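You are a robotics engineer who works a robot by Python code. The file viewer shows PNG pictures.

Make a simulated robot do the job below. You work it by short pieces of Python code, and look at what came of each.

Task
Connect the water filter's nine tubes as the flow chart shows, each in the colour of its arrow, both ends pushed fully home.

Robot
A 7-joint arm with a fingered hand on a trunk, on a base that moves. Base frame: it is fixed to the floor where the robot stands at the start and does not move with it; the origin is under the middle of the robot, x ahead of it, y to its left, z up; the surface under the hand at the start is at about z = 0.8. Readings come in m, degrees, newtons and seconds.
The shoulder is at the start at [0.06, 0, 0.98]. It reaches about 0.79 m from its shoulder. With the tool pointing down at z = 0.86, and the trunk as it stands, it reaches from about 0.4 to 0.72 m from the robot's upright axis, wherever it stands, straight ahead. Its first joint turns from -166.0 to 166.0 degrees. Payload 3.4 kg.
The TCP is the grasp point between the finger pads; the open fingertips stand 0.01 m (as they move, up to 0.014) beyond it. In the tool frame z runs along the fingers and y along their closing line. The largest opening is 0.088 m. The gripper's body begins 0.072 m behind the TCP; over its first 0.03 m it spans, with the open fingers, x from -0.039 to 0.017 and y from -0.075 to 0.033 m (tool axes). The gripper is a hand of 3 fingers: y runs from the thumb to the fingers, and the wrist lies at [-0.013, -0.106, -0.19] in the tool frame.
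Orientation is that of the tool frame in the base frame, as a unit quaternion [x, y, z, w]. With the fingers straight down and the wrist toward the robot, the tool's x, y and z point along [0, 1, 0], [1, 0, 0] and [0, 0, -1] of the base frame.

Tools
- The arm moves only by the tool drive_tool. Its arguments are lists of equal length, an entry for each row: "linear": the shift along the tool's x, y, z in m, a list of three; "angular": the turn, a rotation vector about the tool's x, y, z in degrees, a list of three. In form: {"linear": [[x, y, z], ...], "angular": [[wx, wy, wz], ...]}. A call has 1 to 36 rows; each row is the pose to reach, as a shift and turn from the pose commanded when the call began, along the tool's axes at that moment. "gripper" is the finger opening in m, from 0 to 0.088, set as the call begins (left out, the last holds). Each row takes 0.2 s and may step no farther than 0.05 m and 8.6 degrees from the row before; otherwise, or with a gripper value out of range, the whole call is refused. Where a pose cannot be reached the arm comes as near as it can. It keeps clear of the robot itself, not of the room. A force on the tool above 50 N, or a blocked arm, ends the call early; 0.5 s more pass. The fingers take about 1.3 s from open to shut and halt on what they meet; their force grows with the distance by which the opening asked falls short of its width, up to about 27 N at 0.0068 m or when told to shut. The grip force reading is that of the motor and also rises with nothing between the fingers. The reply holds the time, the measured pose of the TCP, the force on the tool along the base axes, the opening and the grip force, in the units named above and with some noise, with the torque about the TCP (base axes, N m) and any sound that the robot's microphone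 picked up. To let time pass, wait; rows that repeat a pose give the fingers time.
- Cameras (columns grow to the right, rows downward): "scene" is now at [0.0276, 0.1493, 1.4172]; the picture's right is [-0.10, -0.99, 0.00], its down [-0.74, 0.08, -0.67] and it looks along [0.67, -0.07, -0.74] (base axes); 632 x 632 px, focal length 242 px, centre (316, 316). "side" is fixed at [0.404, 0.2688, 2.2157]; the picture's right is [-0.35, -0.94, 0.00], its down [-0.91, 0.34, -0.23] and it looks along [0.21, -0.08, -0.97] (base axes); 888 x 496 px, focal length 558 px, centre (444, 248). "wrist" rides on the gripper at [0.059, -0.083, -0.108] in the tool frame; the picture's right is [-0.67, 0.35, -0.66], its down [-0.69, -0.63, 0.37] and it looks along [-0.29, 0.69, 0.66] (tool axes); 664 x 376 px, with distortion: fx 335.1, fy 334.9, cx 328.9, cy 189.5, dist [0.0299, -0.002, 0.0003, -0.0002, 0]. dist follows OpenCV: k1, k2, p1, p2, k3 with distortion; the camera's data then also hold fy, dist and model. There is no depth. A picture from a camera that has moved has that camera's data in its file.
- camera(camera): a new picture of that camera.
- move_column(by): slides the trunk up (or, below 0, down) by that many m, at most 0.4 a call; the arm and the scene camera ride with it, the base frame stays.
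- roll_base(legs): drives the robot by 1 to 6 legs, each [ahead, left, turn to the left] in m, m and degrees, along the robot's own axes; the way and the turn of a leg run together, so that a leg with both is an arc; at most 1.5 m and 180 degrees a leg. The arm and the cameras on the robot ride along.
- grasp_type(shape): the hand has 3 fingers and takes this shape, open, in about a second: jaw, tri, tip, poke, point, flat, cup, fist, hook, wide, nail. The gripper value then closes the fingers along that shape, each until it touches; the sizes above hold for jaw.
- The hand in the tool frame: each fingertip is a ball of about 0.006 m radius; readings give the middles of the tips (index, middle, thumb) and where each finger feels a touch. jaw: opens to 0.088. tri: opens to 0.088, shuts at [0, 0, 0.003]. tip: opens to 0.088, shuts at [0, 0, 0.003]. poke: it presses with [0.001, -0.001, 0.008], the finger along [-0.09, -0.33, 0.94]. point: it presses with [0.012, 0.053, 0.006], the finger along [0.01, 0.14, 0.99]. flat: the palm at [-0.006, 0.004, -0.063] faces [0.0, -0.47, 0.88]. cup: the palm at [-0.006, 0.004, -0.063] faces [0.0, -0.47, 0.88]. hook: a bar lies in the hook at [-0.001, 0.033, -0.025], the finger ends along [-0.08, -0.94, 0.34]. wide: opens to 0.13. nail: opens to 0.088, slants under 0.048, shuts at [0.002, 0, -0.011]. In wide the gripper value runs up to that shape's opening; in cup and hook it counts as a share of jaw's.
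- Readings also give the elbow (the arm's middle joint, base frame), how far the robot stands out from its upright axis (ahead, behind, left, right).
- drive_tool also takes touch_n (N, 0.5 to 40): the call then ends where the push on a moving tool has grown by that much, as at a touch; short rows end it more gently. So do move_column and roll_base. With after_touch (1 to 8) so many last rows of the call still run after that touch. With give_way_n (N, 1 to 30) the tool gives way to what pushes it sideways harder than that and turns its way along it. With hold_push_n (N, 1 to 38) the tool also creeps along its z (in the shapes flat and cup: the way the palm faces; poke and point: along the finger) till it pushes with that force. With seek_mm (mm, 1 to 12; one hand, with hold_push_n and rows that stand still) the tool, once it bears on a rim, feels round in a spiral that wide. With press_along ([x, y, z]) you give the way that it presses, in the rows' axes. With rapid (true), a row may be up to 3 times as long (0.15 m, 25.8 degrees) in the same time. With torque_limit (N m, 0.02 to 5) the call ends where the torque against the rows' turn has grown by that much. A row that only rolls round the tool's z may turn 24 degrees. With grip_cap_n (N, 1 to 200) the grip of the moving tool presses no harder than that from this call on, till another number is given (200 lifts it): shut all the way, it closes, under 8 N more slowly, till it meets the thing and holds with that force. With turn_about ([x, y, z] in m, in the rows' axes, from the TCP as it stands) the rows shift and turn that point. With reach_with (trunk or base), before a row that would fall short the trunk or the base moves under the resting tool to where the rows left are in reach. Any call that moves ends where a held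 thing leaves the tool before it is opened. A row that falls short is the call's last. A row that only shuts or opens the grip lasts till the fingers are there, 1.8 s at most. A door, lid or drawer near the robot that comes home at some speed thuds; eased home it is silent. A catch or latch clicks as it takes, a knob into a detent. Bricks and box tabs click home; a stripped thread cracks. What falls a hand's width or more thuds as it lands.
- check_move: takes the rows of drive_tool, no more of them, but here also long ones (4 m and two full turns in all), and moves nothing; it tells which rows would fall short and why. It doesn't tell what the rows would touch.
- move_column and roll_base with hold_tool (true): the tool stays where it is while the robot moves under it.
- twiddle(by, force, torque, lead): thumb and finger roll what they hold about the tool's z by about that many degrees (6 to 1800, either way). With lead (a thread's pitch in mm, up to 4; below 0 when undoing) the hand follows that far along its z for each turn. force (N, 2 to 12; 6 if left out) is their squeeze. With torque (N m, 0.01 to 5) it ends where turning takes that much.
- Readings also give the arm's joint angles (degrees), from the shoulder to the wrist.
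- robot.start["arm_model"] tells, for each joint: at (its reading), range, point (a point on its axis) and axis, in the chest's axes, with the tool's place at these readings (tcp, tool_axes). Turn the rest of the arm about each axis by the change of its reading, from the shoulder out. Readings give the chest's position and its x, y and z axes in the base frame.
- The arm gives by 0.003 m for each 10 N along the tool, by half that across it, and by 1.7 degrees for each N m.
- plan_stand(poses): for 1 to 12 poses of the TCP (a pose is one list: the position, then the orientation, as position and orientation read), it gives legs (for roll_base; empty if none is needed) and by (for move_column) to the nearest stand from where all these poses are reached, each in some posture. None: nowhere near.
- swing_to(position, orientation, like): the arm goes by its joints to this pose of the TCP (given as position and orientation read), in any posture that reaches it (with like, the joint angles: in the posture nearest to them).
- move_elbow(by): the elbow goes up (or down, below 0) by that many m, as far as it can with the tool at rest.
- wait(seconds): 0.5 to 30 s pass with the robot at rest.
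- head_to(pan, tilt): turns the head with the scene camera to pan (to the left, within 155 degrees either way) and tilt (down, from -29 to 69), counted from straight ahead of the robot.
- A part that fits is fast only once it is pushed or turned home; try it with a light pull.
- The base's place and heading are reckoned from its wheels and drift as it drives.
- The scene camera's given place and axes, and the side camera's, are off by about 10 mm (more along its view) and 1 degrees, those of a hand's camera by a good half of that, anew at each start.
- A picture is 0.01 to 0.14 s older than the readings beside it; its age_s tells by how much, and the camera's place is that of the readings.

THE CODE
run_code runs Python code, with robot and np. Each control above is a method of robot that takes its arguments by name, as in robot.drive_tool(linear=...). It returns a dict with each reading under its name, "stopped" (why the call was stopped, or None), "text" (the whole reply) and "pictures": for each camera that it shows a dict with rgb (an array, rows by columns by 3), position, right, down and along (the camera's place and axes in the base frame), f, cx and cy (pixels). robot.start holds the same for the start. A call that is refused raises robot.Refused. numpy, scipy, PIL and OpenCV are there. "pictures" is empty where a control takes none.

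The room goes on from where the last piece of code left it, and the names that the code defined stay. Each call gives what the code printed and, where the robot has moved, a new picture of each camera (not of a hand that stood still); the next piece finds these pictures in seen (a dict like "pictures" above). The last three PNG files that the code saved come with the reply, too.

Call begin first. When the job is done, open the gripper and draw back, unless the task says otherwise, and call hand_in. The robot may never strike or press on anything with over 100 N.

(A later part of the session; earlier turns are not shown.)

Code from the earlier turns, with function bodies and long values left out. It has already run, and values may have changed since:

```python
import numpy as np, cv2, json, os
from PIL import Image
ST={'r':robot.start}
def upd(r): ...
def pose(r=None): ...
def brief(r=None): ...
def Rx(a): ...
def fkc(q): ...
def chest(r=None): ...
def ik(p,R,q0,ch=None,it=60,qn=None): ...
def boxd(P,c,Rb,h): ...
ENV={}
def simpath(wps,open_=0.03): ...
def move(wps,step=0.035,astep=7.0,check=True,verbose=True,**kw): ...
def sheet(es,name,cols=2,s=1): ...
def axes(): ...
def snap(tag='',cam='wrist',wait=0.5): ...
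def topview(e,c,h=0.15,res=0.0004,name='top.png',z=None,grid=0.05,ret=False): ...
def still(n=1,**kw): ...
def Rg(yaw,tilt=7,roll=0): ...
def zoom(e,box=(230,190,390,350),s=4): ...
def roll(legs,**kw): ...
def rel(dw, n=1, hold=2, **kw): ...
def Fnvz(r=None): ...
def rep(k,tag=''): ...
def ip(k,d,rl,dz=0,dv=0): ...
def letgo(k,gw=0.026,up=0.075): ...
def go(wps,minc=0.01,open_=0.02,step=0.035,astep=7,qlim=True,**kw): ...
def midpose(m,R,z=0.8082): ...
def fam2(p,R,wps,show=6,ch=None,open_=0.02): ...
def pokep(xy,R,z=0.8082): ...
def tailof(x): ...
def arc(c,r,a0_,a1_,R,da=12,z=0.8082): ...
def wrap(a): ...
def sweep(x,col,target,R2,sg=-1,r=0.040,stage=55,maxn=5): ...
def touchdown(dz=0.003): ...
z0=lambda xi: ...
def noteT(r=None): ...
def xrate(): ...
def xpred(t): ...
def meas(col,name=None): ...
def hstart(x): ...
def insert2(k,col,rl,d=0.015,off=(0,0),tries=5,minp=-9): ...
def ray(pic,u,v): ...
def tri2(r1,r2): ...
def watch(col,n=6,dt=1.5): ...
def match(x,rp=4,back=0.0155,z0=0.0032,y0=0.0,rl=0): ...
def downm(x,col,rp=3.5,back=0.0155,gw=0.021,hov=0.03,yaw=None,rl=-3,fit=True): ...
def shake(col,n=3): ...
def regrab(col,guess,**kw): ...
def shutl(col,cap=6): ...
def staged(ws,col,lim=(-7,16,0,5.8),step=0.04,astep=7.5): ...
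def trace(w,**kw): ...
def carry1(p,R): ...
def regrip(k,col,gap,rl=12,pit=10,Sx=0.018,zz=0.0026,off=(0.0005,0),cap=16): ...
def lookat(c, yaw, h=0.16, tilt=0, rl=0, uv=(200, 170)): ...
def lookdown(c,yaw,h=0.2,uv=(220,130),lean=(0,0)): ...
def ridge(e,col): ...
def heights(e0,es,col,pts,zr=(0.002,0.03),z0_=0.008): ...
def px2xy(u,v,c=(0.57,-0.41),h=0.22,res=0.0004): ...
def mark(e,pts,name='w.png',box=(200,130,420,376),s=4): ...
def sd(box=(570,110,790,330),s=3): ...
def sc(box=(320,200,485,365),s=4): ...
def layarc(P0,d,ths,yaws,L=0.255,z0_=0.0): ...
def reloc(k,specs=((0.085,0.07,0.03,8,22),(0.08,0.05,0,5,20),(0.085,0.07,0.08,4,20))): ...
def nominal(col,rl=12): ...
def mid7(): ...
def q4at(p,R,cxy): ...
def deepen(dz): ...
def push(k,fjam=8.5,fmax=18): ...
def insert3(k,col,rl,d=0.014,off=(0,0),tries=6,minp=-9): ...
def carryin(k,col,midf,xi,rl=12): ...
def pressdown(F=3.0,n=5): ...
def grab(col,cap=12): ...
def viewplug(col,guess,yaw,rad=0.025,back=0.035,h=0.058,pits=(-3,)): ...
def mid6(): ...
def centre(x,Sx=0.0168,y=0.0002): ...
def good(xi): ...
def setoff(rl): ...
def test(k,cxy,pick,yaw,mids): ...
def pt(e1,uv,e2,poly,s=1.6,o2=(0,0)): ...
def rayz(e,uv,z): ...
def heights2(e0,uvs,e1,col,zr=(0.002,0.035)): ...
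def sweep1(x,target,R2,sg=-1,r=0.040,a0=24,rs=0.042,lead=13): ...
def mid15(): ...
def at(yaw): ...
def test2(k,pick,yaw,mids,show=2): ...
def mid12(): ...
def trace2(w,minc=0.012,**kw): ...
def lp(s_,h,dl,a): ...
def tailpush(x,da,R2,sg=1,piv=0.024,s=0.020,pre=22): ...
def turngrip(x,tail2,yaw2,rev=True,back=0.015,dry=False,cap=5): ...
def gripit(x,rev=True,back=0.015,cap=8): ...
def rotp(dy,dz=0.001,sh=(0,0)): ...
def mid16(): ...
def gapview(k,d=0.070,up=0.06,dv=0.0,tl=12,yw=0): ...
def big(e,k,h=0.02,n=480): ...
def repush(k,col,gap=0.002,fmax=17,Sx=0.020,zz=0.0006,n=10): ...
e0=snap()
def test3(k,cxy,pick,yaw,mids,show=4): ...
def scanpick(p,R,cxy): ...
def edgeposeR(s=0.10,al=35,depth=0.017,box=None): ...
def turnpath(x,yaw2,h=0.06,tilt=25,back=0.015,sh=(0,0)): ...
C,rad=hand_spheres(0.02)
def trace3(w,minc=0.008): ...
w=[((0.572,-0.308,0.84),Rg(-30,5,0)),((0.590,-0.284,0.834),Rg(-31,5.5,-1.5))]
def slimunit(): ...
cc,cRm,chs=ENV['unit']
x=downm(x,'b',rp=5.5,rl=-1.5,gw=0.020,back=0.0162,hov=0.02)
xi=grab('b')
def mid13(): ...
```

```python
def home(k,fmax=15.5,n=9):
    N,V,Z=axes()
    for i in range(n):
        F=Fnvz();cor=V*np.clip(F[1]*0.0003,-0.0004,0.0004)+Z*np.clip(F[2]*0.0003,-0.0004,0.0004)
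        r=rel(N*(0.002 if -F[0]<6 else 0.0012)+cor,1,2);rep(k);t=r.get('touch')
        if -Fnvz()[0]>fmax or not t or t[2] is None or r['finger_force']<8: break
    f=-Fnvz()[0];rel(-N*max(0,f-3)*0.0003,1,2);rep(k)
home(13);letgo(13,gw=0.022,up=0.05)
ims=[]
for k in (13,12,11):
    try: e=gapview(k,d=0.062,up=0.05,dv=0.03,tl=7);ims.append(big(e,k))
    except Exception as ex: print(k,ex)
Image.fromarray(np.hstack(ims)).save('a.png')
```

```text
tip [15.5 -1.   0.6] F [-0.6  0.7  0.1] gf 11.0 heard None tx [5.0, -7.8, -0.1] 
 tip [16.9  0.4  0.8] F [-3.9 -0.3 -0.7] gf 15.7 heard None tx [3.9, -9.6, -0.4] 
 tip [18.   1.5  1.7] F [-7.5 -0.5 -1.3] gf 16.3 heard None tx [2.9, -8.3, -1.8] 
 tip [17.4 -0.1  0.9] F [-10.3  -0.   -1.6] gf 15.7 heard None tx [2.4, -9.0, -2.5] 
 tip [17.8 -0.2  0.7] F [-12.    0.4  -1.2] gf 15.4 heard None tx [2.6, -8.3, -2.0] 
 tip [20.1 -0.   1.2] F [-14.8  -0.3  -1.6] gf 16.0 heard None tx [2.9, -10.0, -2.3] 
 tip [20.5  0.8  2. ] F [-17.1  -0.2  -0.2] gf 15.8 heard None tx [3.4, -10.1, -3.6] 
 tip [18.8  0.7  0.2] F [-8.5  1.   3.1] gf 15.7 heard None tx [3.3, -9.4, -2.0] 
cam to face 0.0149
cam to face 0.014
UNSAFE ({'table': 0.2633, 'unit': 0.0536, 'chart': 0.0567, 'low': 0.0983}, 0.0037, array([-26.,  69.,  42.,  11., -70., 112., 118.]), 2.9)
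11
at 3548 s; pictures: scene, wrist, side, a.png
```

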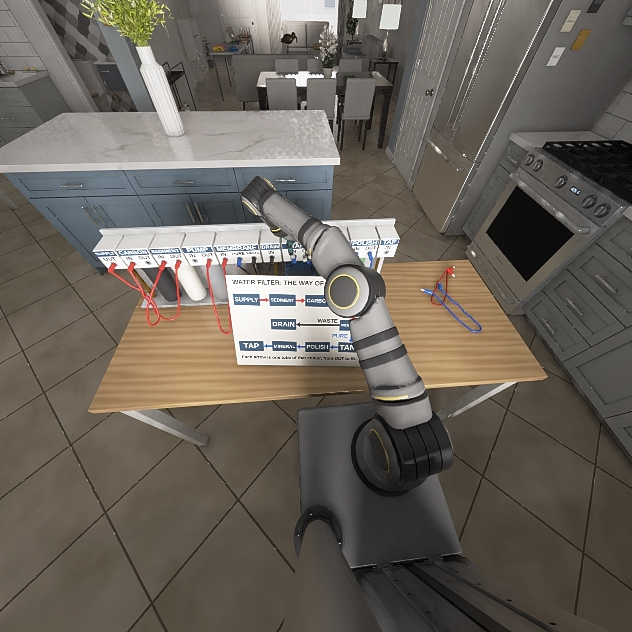

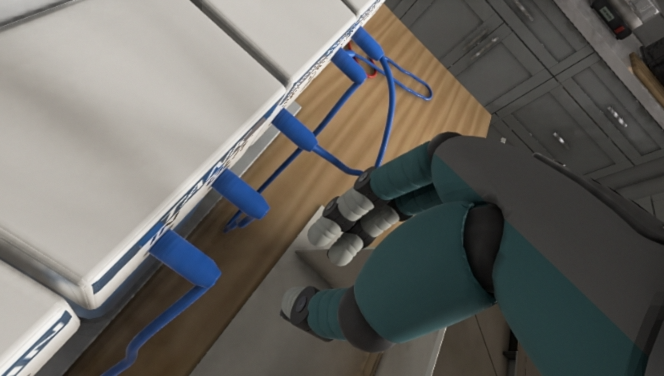

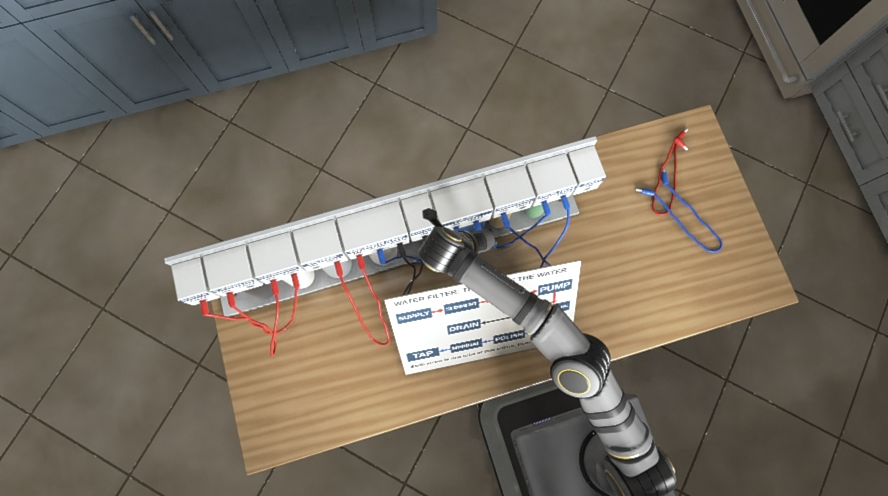

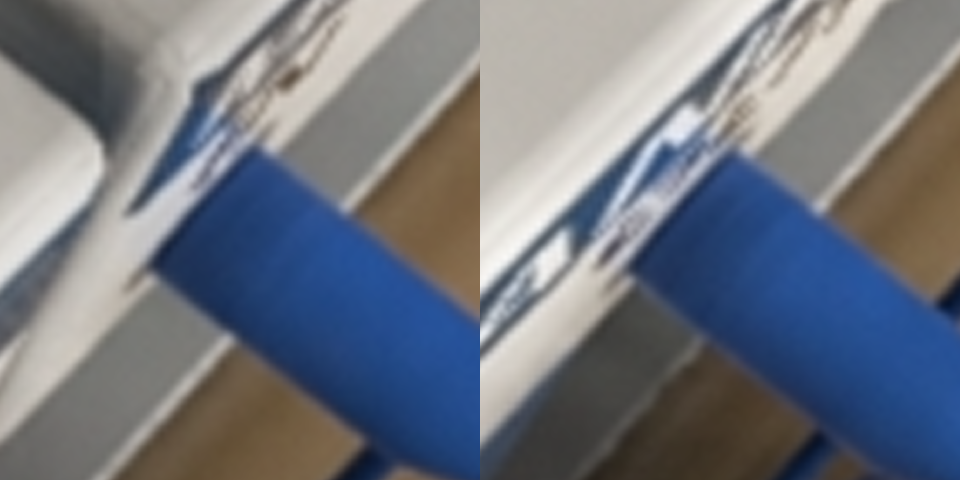

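```python
go([((0.58,0.05,1.16),Rg(0,10,5)),((0.52,-0.10,1.19),Rg(-5,5,0))],qlim=False)
roll([[-0.014,0,0],[-0.003,-0.13,0]])
upd(robot.grasp_type(shape='poke'));still(3,gripper=0.0)
p,R=lookdown((0.62,-0.49),15,h=0.29,uv=(190,170));print(p)
w=[((0.53,-0.36,1.12),Rg(5,0,0)),(p,R)];print(simpath(w));go(w,qlim=False)
e0=snap();topview(e0,(0.63,-0.49),h=0.19,res=0.0004);brief()
```

```text
roll stop: None None
chest [ 0.044  -0.1565  1.1074] hdg -2.84
[ 0.5587 -0.5132  0.962 ]
({'table': 0.1458, 'unit': 0.1637, 'chart': 0.1605, 'low': 0.264}, 0.0139, array([ 38.,  81.,  45.,   4., -48.,  93.,  36.]), 2.0)
UNSAFE ({'table': 0.1485, 'unit': 0.1637, 'chart': 0.1641, 'low': 0.264}, 0.0139, array([ 38.,  81.,  45.,   4., -48.,  93.,  36.]), 2.0)
Traceback (most recent call last):
  File "code524", line 5, in <module>
    w=[((0.53,-0.36,1.12),Rg(5,0,0)),(p,R)];print(simpath(w));go(w,qlim=False)
                                                              ~~^^^^^^^^^^^^^^
  File "code177", line 2, in go
    safe(wps,minc,open_,qlim);r=move(wps,step=step,astep=astep,verbose=False,**kw);assert not r['stopped'],r['stopped'];return r
    ~~~~^^^^^^^^^^^^^^^^^^^^^
  File "code100", line 5, in safe
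    assert ok
           ^^
AssertionError
at 3556 s; pictures: scene, wrist, side
```

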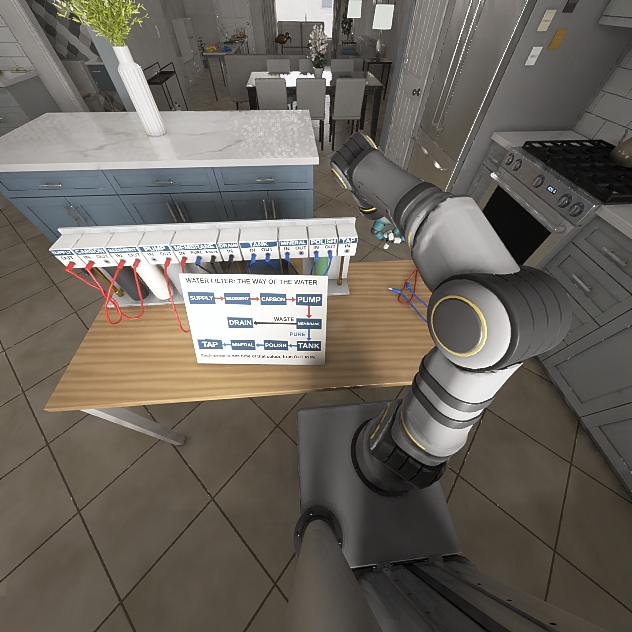

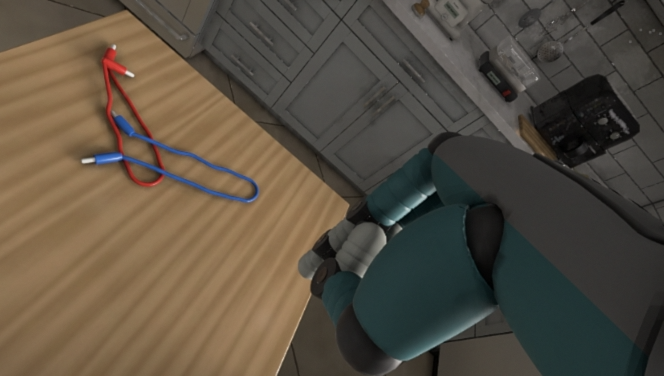

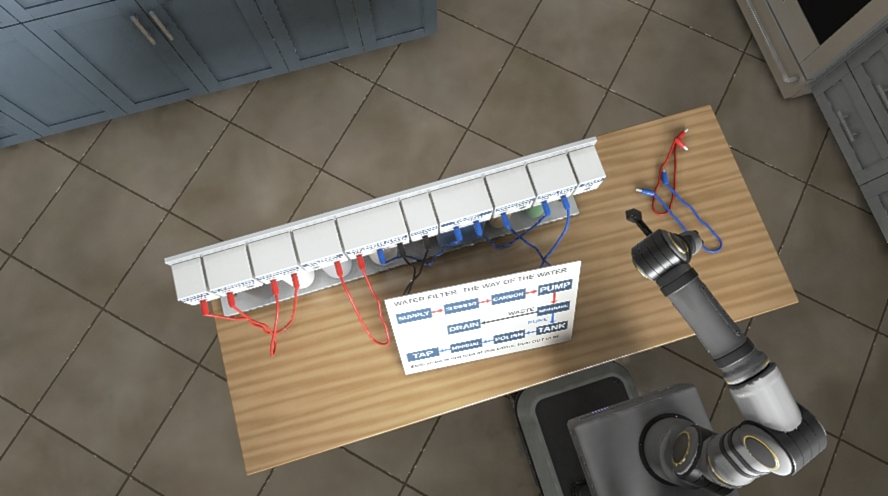

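```python
p,R=lookdown((0.61,-0.49),10,h=0.25,uv=(190,170),lean=(0.15,-0.2));print(p)
w=[((0.53,-0.36,1.12),Rg(5,0,0)),(p,R)];print(simpath(w));go(w,qlim=False)
e0=snap();topview(e0,(0.63,-0.49),h=0.19,res=0.0004);brief()
```

```text
[ 0.5308 -0.4873  0.9132]
({'table': 0.1004, 'unit': 0.1527, 'chart': 0.1605, 'low': 0.2492}, 0.0, array([ 61.,  55.,  43.,  75., -53.,  54.,  68.]), 24.6)
t 3559.8 p [ 0.5327 -0.4886  0.9115] x [0.975 0.214 0.058] z [-0.023  0.359 -0.933] F [-0.3, 0.8, 0.8] w 0.0 gf 0.1 q [59.4, 55.2, 41.0, 73.2, -51.6, 54.5, 67.7] stop None
at 3560 s; pictures: scene, wrist, side, top.png
```

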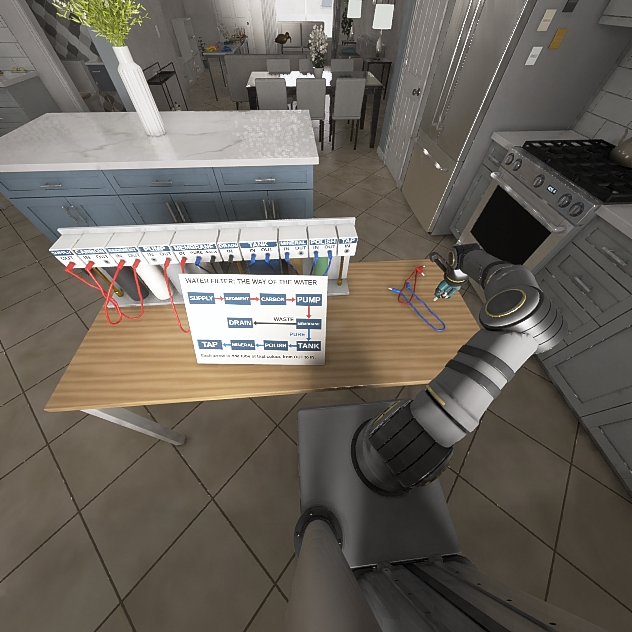

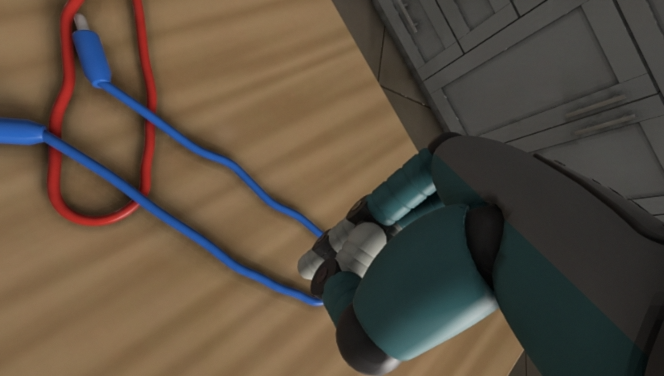

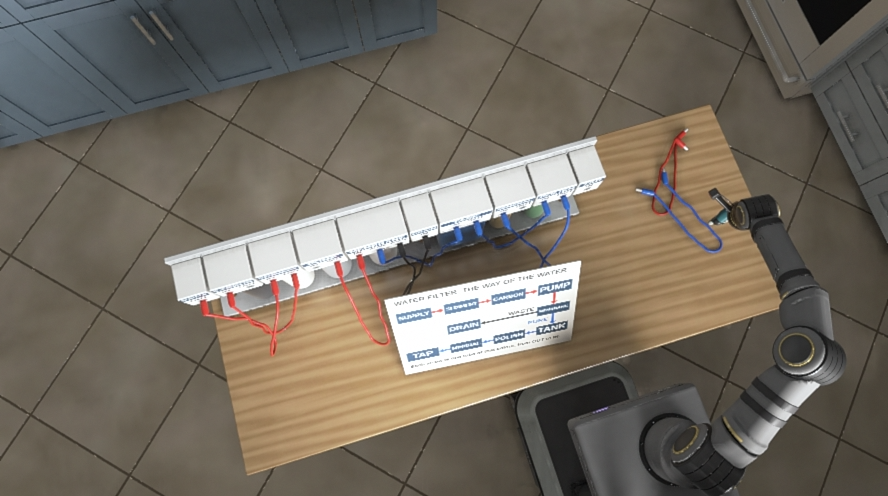

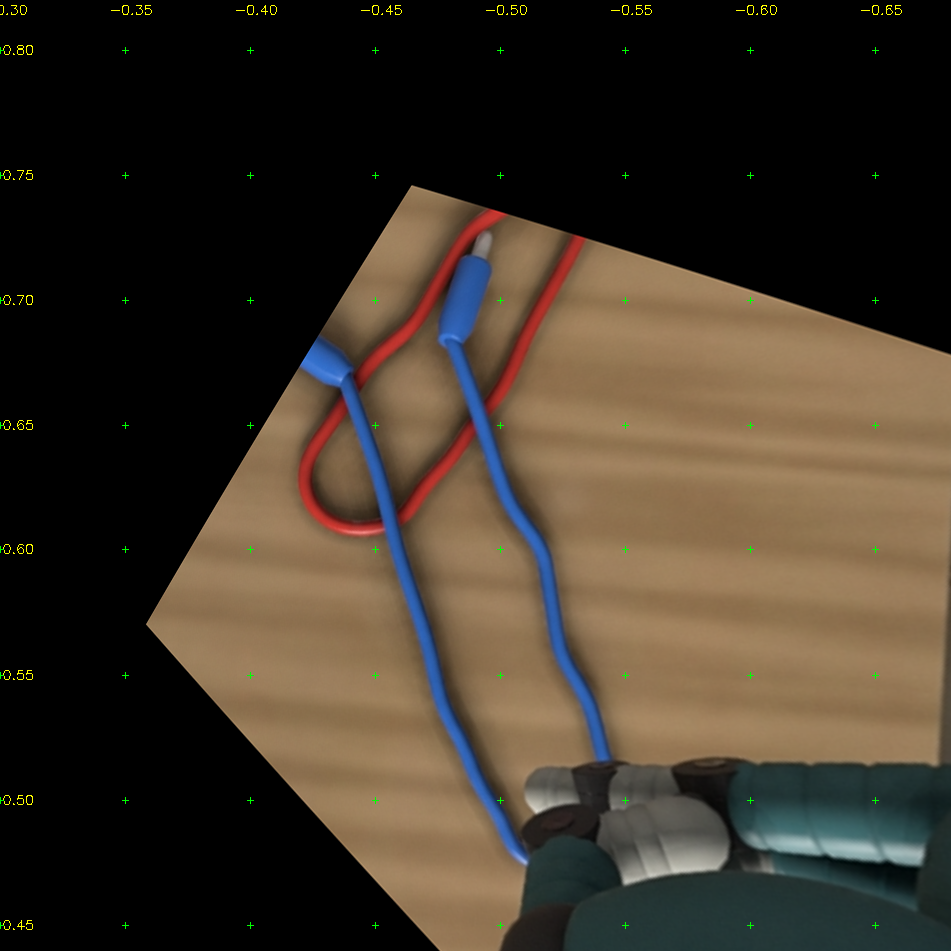

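```python
R=Rg(-10,6,0)
go([((0.49,-0.49,0.89),Rg(0,6,0)),pokep((0.475,-0.50),R,0.86)],qlim=False);e=snap();topview(e,(0.50,-0.52),h=0.06,res=0.0002,grid=0.02)
T0_=np.array([0.58,-0.497])
PATH=[pokep((0.495,-0.521),R),pokep((0.44,-0.54),R),pokep((0.39,-0.56),Rg(-20,6,0)),pokep((0.355,-0.51),Rg(-30,6,0)),pokep((0.345,-0.41),Rg(-35,6,0)),pokep((0.37,-0.30),Rg(-30,6,0)),pokep((0.46,-0.25),Rg(-10,6,0)),pokep((0.54,-0.24),Rg(30,6,0)),pokep((0.615,-0.27),Rg(55,6,0))]
for i in range(1,len(PATH)+1): print(simpath(PATH[:i]))
```

```text
({'table': 0.0042, 'unit': 0.2152, 'chart': 0.2369, 'low': 0.2733}, 0.0, array([ 45.,  58.,  18.,  86., -82.,  44., 128.]), 43.4)
({'table': 0.0042, 'unit': 0.2152, 'chart': 0.2369, 'low': 0.2733}, 0.0, array([ 49.,  53.,  14.,  97., -88.,  37., 133.]), 38.7)
({'table': 0.0042, 'unit': 0.2152, 'chart': 0.2369, 'low': 0.2733}, 0.0, array([ 53.,  51.,  12.,  99., -86.,  38., 137.]), 34.5)
({'table': 0.0042, 'unit': 0.2152, 'chart': 0.2369, 'low': 0.2733}, 0.0, array([ 50.,  46.,  12., 111., -84.,  43., 152.]), 20.4)
({'table': 0.0042, 'unit': 0.2152, 'chart': 0.1717, 'low': 0.2733}, 0.0, array([ 42.,  41.,  17., 125., -81.,  49., 169.]), 3.5)
({'table': 0.0042, 'unit': 0.2152, 'chart': 0.0731, 'low': 0.2487}, 0.0002, array([  0.,  38.,  -3., 129., -58.,  41., 170.]), 2.0)
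({'table': 0.0042, 'unit': 0.1666, 'chart': 0.0048, 'low': 0.1683}, 0.0002, array([ -5.,  42.,   1., 118., -62.,  44., 160.]), 2.0)
({'table': 0.0042, 'unit': 0.15, 'chart': 0.0047, 'low': 0.1498}, 0.0002, array([ -6.,  44.,  -5., 114., -95.,  26., 153.]), 2.0)
({'table': 0.0042, 'unit': 0.1058, 'chart': 0.0047, 'low': 0.1136}, 0.0002, array([   4.,   51.,   -4.,   98., -123.,    9.,  149.]), 2.0)
at 3562 s; pictures: scene, wrist, side, top.png
```

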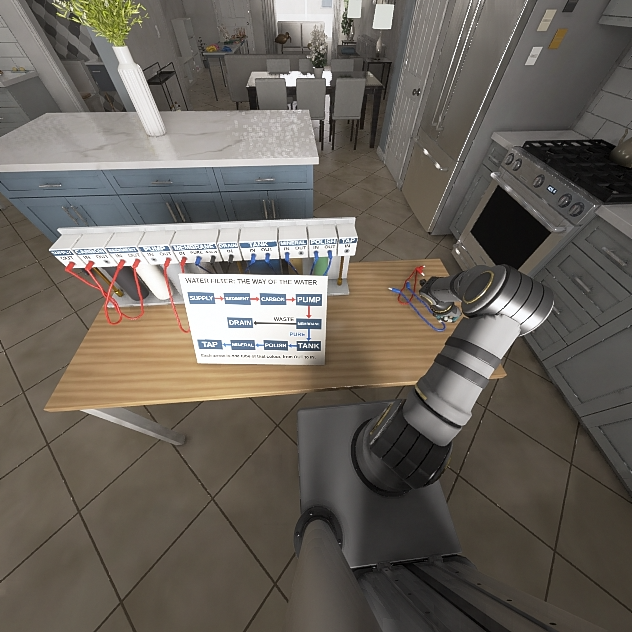

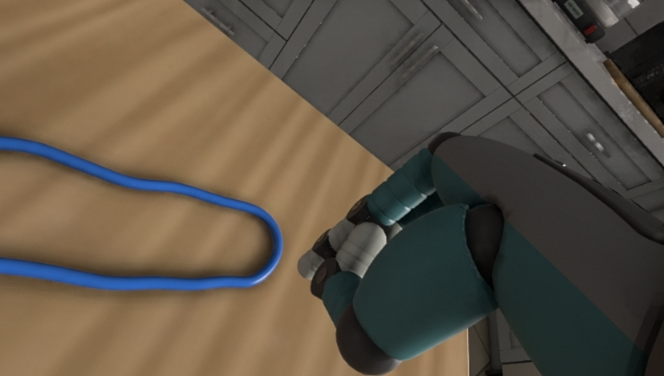

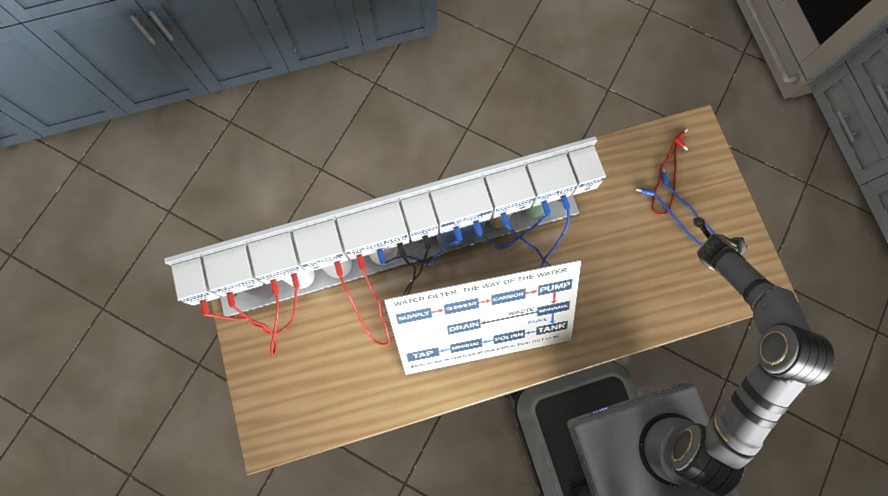

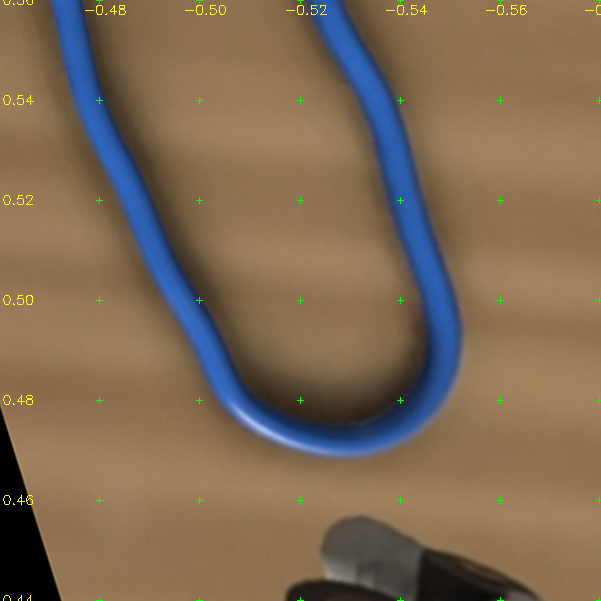

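```python
move([pokep((0.493,-0.524),R,0.84),pokep((0.493,-0.524),R,0.816)],verbose=False)
r=move([pokep((0.493,-0.524),R,0.806)],step=0.003,verbose=False,touch_n=2.5);print(pose()[0],r['stopped'])
zf=(pose()[0]+pose()[1]@np.array([0.002,-0.0012,0.0021]))[2];print(zf)
ZF=zf+0.0008
ims=[]
for xy in ((0.455,-0.538),(0.425,-0.55),(0.395,-0.561)):
    move([pokep(xy,R,ZF)],step=0.005,verbose=False);ims.append(sd((610,120,770,300),2.6))
e=snap();sheet(ims,'a.png',3);brief()
```

```text
[ 0.4911 -0.5257  0.8073] None
0.8054190086602028
t 3572.0 p [ 0.391  -0.5616  0.8084] x [ 0.98  -0.171  0.106] z [ 0.105 -0.017 -0.994] F [0.8, 2.6, 4.5] w 0.0 gf 0.0 q [54.0, 50.2, 11.6, 101.6, -94.6, 32.1, 136.4] stop None
at 3572 s; pictures: scene, wrist, side, a.png
```

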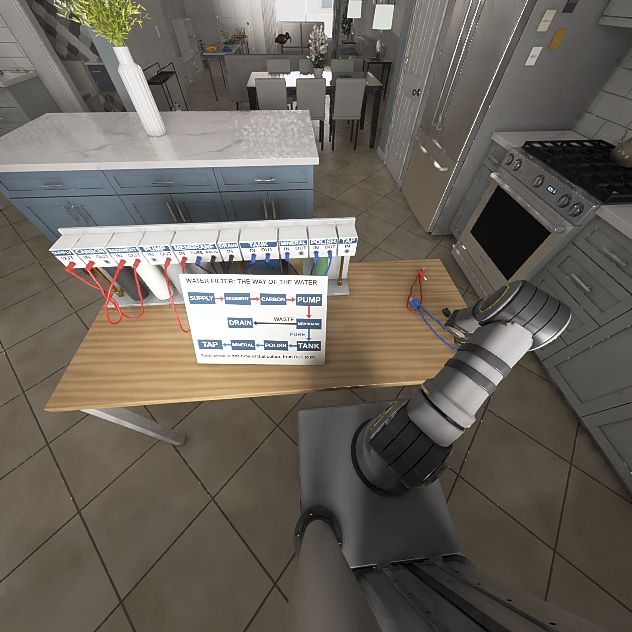

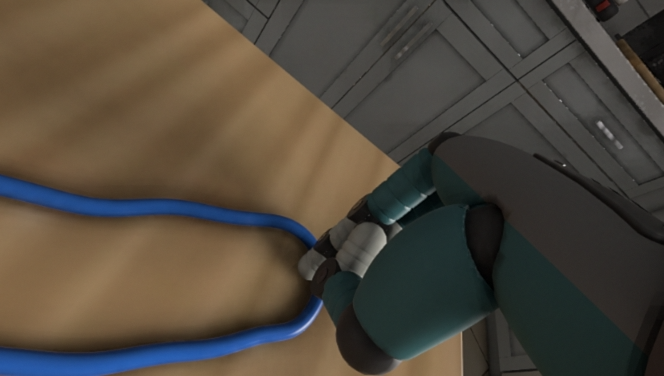

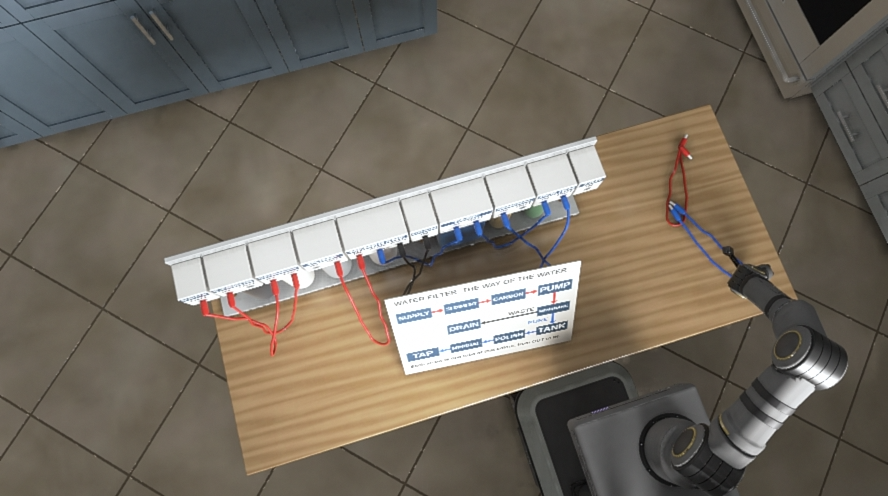

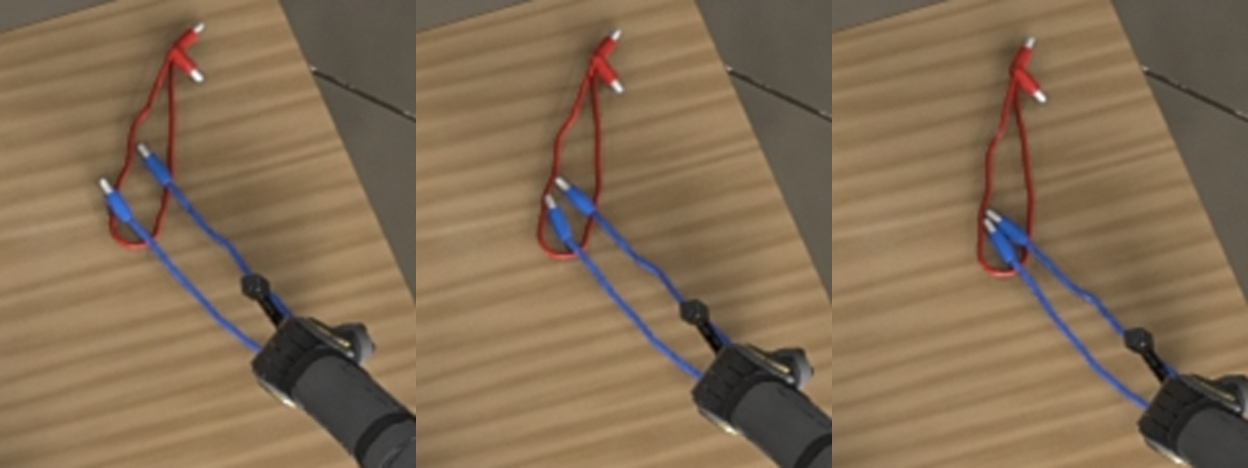

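```python
rel([0,0,0.0016],1,2);print(ST['r'].get('mean force'),pose()[0])
ZF=0.8082
r=move([pokep((0.34,-0.568),Rg(-25,6,0),ZF),pokep((0.305,-0.572),Rg(-45,6,0),ZF)],step=0.006,astep=3,verbose=False);r=still(3);print(r.get('mean force'),r.get('touch'));brief()
e=snap();topview(e,(0.31,-0.58),h=0.08,res=0.0002,grid=0.02,z=0.80)
```

```text
[0.54, 1.11, 3.04] [ 0.3914 -0.5619  0.8093]
[0.21, -0.16, 0.07] None
t 3578.0 p [ 0.3008 -0.5711  0.81  ] x [ 0.704 -0.702  0.107] z [ 0.074 -0.078 -0.994] F [-0.4, -0.1, -0.2] w 0.0 gf 0.1 q [58.1, 49.7, 11.3, 102.1, -75.4, 46.1, 146.3] stop None
at 3579 s; pictures: scene, wrist, side, top.png
```

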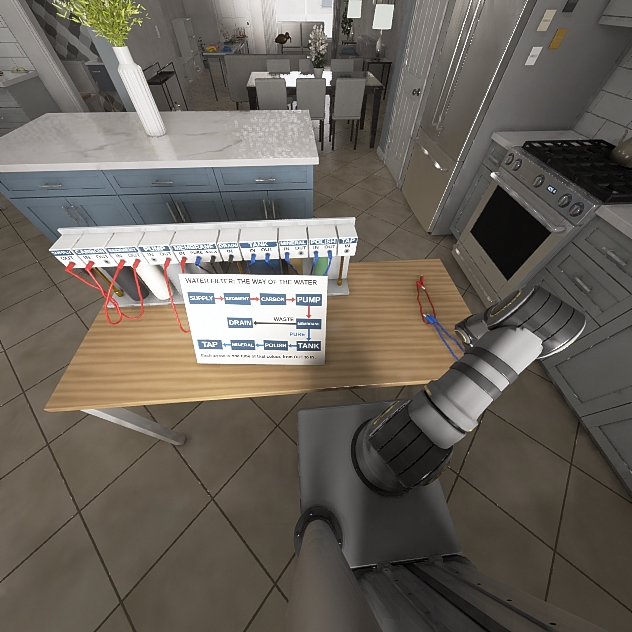

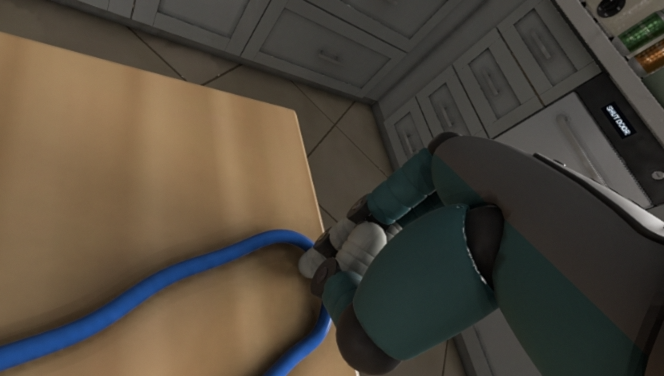

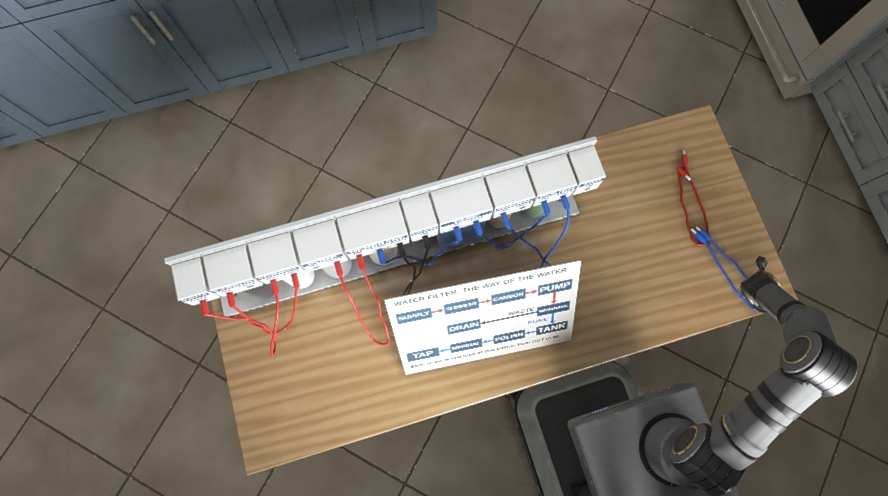

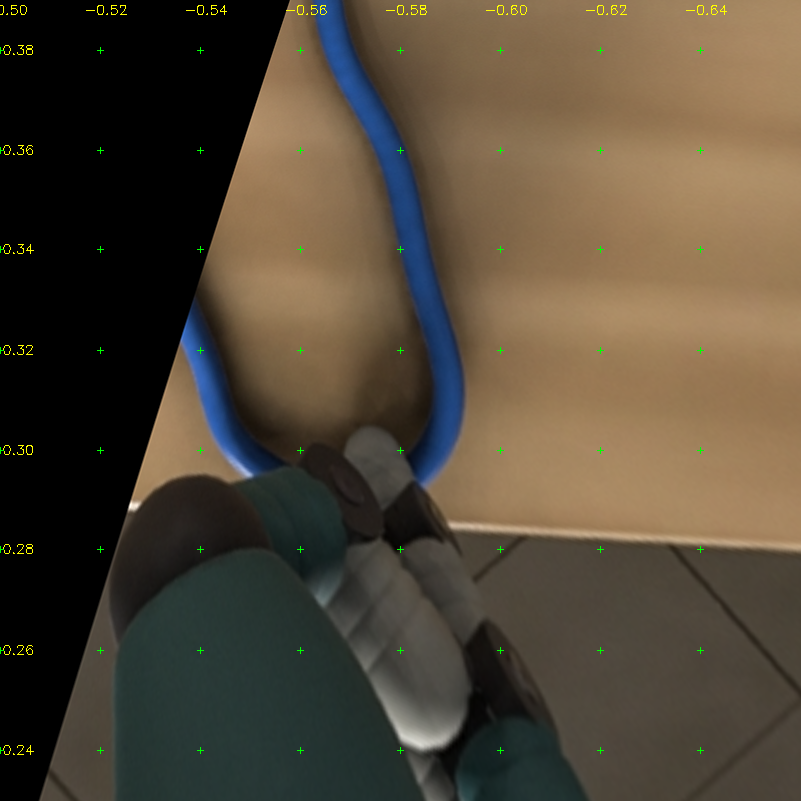

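```python
R=Rg(-45,6,0)
move([pokep((0.281,-0.574),R,0.8078),pokep((0.268,-0.575),R,0.8055)],step=0.004,verbose=False);e=snap()
rel([0.004,0,0.004],1,0);rel([0,0,0.035],3,0)
upd(robot.grasp_type(shape='tip'));still(2,gripper=0.014)
w=[((0.262,-0.56,0.86),Rg(-65,0,0)),((0.258,-0.555,0.85),Rg(-85,0,0))];print(simpath(w));go(w,qlim=False)
e1=snap();topview(e1,(0.27,-0.57),h=0.06,res=0.0002,grid=0.02,z=0.803);brief()
```

```text
({'table': 0.044, 'unit': 0.3713, 'chart': 0.3467, 'low': 0.4304}, 0.0, array([ 63.,  51.,  14.,  89., -45.,  71., 147.]), 25.0)
t 3589.8 p [ 0.2587 -0.5541  0.8509] x [ 0.086 -0.996  0.003] z [ 0.    -0.003 -1.   ] F [0.7, -0.1, 0.0] w 0.0137 gf 0.0 q [63.0, 50.5, 14.2, 88.9, -45.3, 71.1, 147.2] stop None
at 3590 s; pictures: scene, wrist, side, top.png
```

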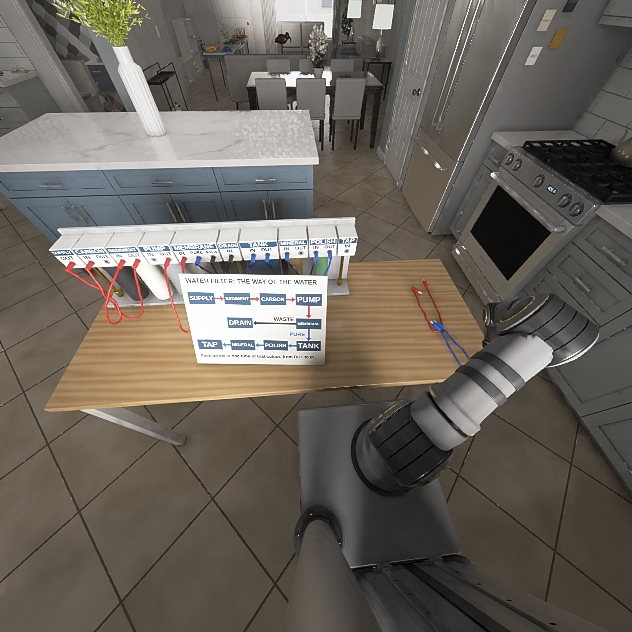

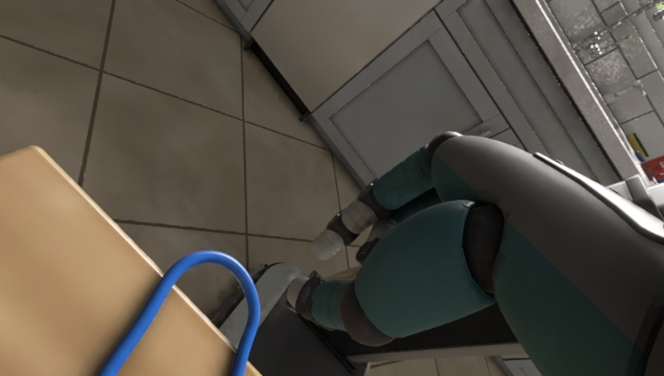

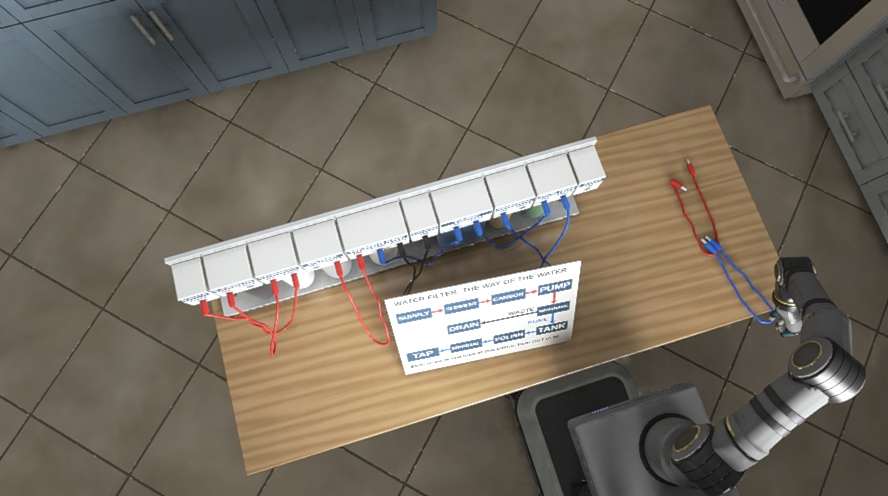

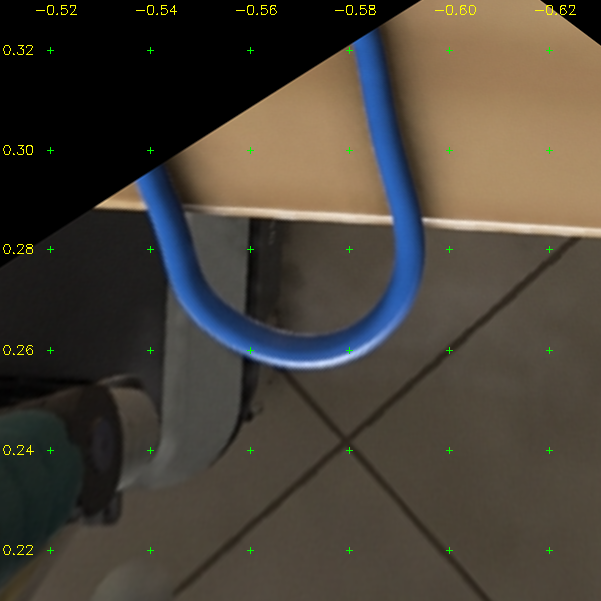

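```python
R=Rg(-84,0,0);p=np.array([0.2585,-0.572,0.802])
move([(p+[0,0,0.02],R)],verbose=False);r=move([(p,R)],step=0.003,touch_n=2.5);e=snap()
r=still(4,gripper=0,grip_cap_n=6);print(r['fingertips'],r['finger_force']);e2=snap()
rel([0.002,0,0.012],3,0);r=rel([0.003,0,0.025],3,1);e3=snap()
sheet([zoom(e_,(180,150,420,376),2) for e_ in (e,e2,e3)],'a.png',3);R0_=pose()[1]
```

```text
t 3592.6 p [ 0.2554 -0.5737  0.801 ] x [ 0.102 -0.995  0.004] z [ 0.002 -0.004 -1.   ] F [0.0, 0.1, 0.3] w 0.0137 gf 0.0 q [61.9, 60.4, 11.4, 81.0, -46.9, 67.8, 146.3] stop None
[[0.0048, 0.0064, 0.0052], [-0.0065, -0.0025, -0.0468], [0.001, -0.0066, 0.0045]] 6.2
at 3598 s; pictures: scene, wrist, side, a.png
```

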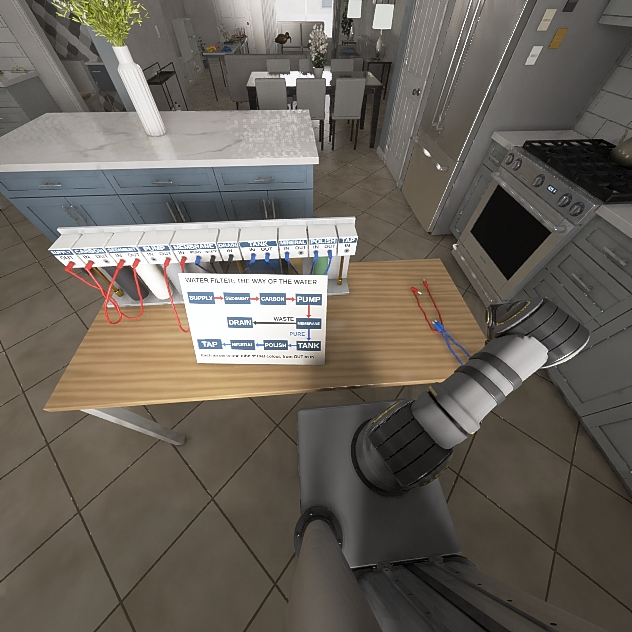

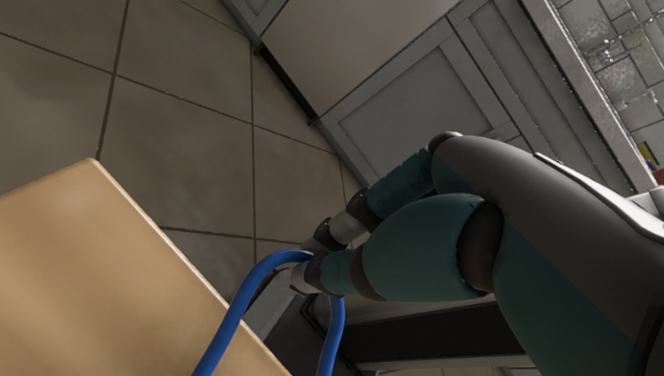

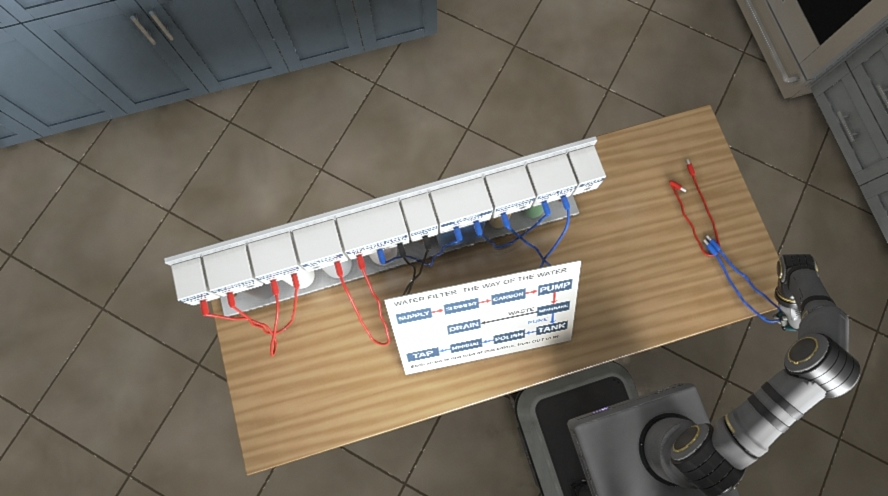

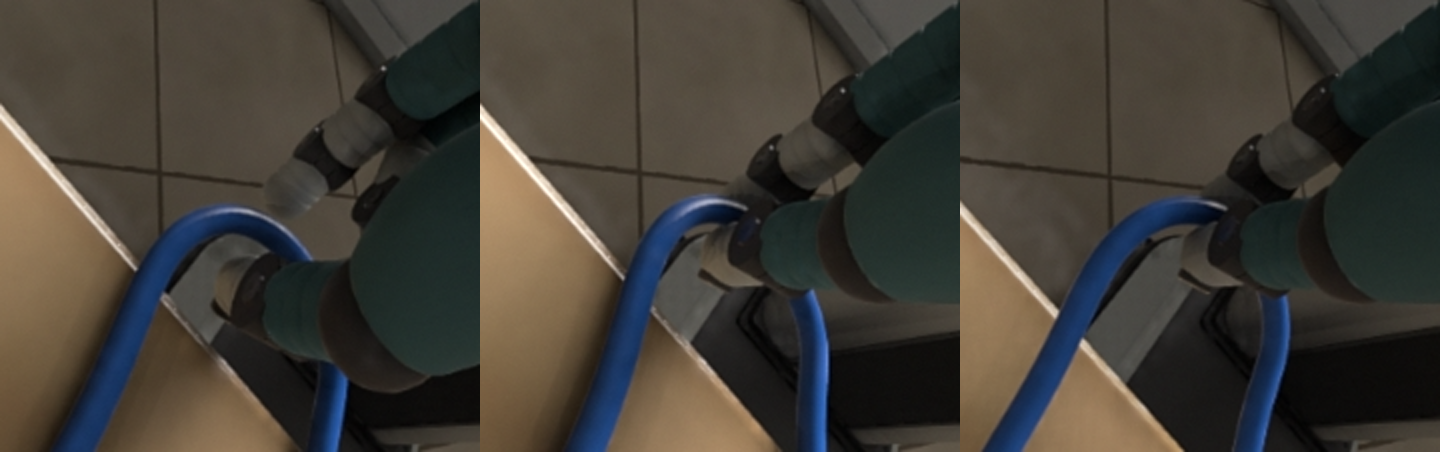

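```python
Tc=np.array([0.487,-0.512,0.807]);u=np.array([0.256,-0.573,0])-np.r_[Tc[:2],0];u/=np.linalg.norm(u)
def ap(th,L,yaw,rl=0): return (Tc+L*np.cos(np.radians(th))*u+[0,0,L*np.sin(np.radians(th))],Rg(yaw,0,0)@Rx(rl))
W=[ap(22,0.236,-82),ap(38,0.234,-78,-5),ap(54,0.232,-70,-10),ap(68,0.235,-58,-14),ap(78,0.26,-45,-16),ap(82,0.30,-30,-18),ap(83,0.335,-10,-18)]
for i in (3,5,7): print(simpath(W[:i]))
ims=[]
for a_ in (W[:3],W[3:5],W[5:6],W[6:]):
    s=simpath(a_);assert s[1]<0.002
    move(a_,step=0.009,astep=4,verbose=False);upd(robot.wait(seconds=0.5));ims+=[sd((650,130,830,330),2.3),sc((390,240,490,360),3.83)]
sheet(ims,'a.png',4);brief()
```

```text
({'table': 0.0519, 'unit': 0.2797, 'chart': 0.3242, 'low': 0.3677}, 0.0, array([ 49.,  45.,  17.,  73., -50.,  96., 133.]), 19.4)
({'table': 0.0519, 'unit': 0.2116, 'chart': 0.2702, 'low': 0.31}, 0.0, array([ 40.,  41.,  20.,  70., -62.,  96., 118.]), 16.8)
({'table': 0.0519, 'unit': 0.2116, 'chart': 0.2686, 'low': 0.31}, 0.0, array([ 48.,  17.,  26.,  91., -66.,  69.,  96.]), 16.8)
t 3613.1 p [ 0.4456 -0.5229  1.1371] x [ 0.985 -0.174 -0.   ] z [-0.055 -0.308 -0.95 ] F [-1.3, 0.1, -0.6] w 0.0 gf 6.1 q [47.6, 17.4, 25.1, 91.8, -66.3, 68.8, 97.1] stop None
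at 3613 s; pictures: scene, wrist, side, a.png
```

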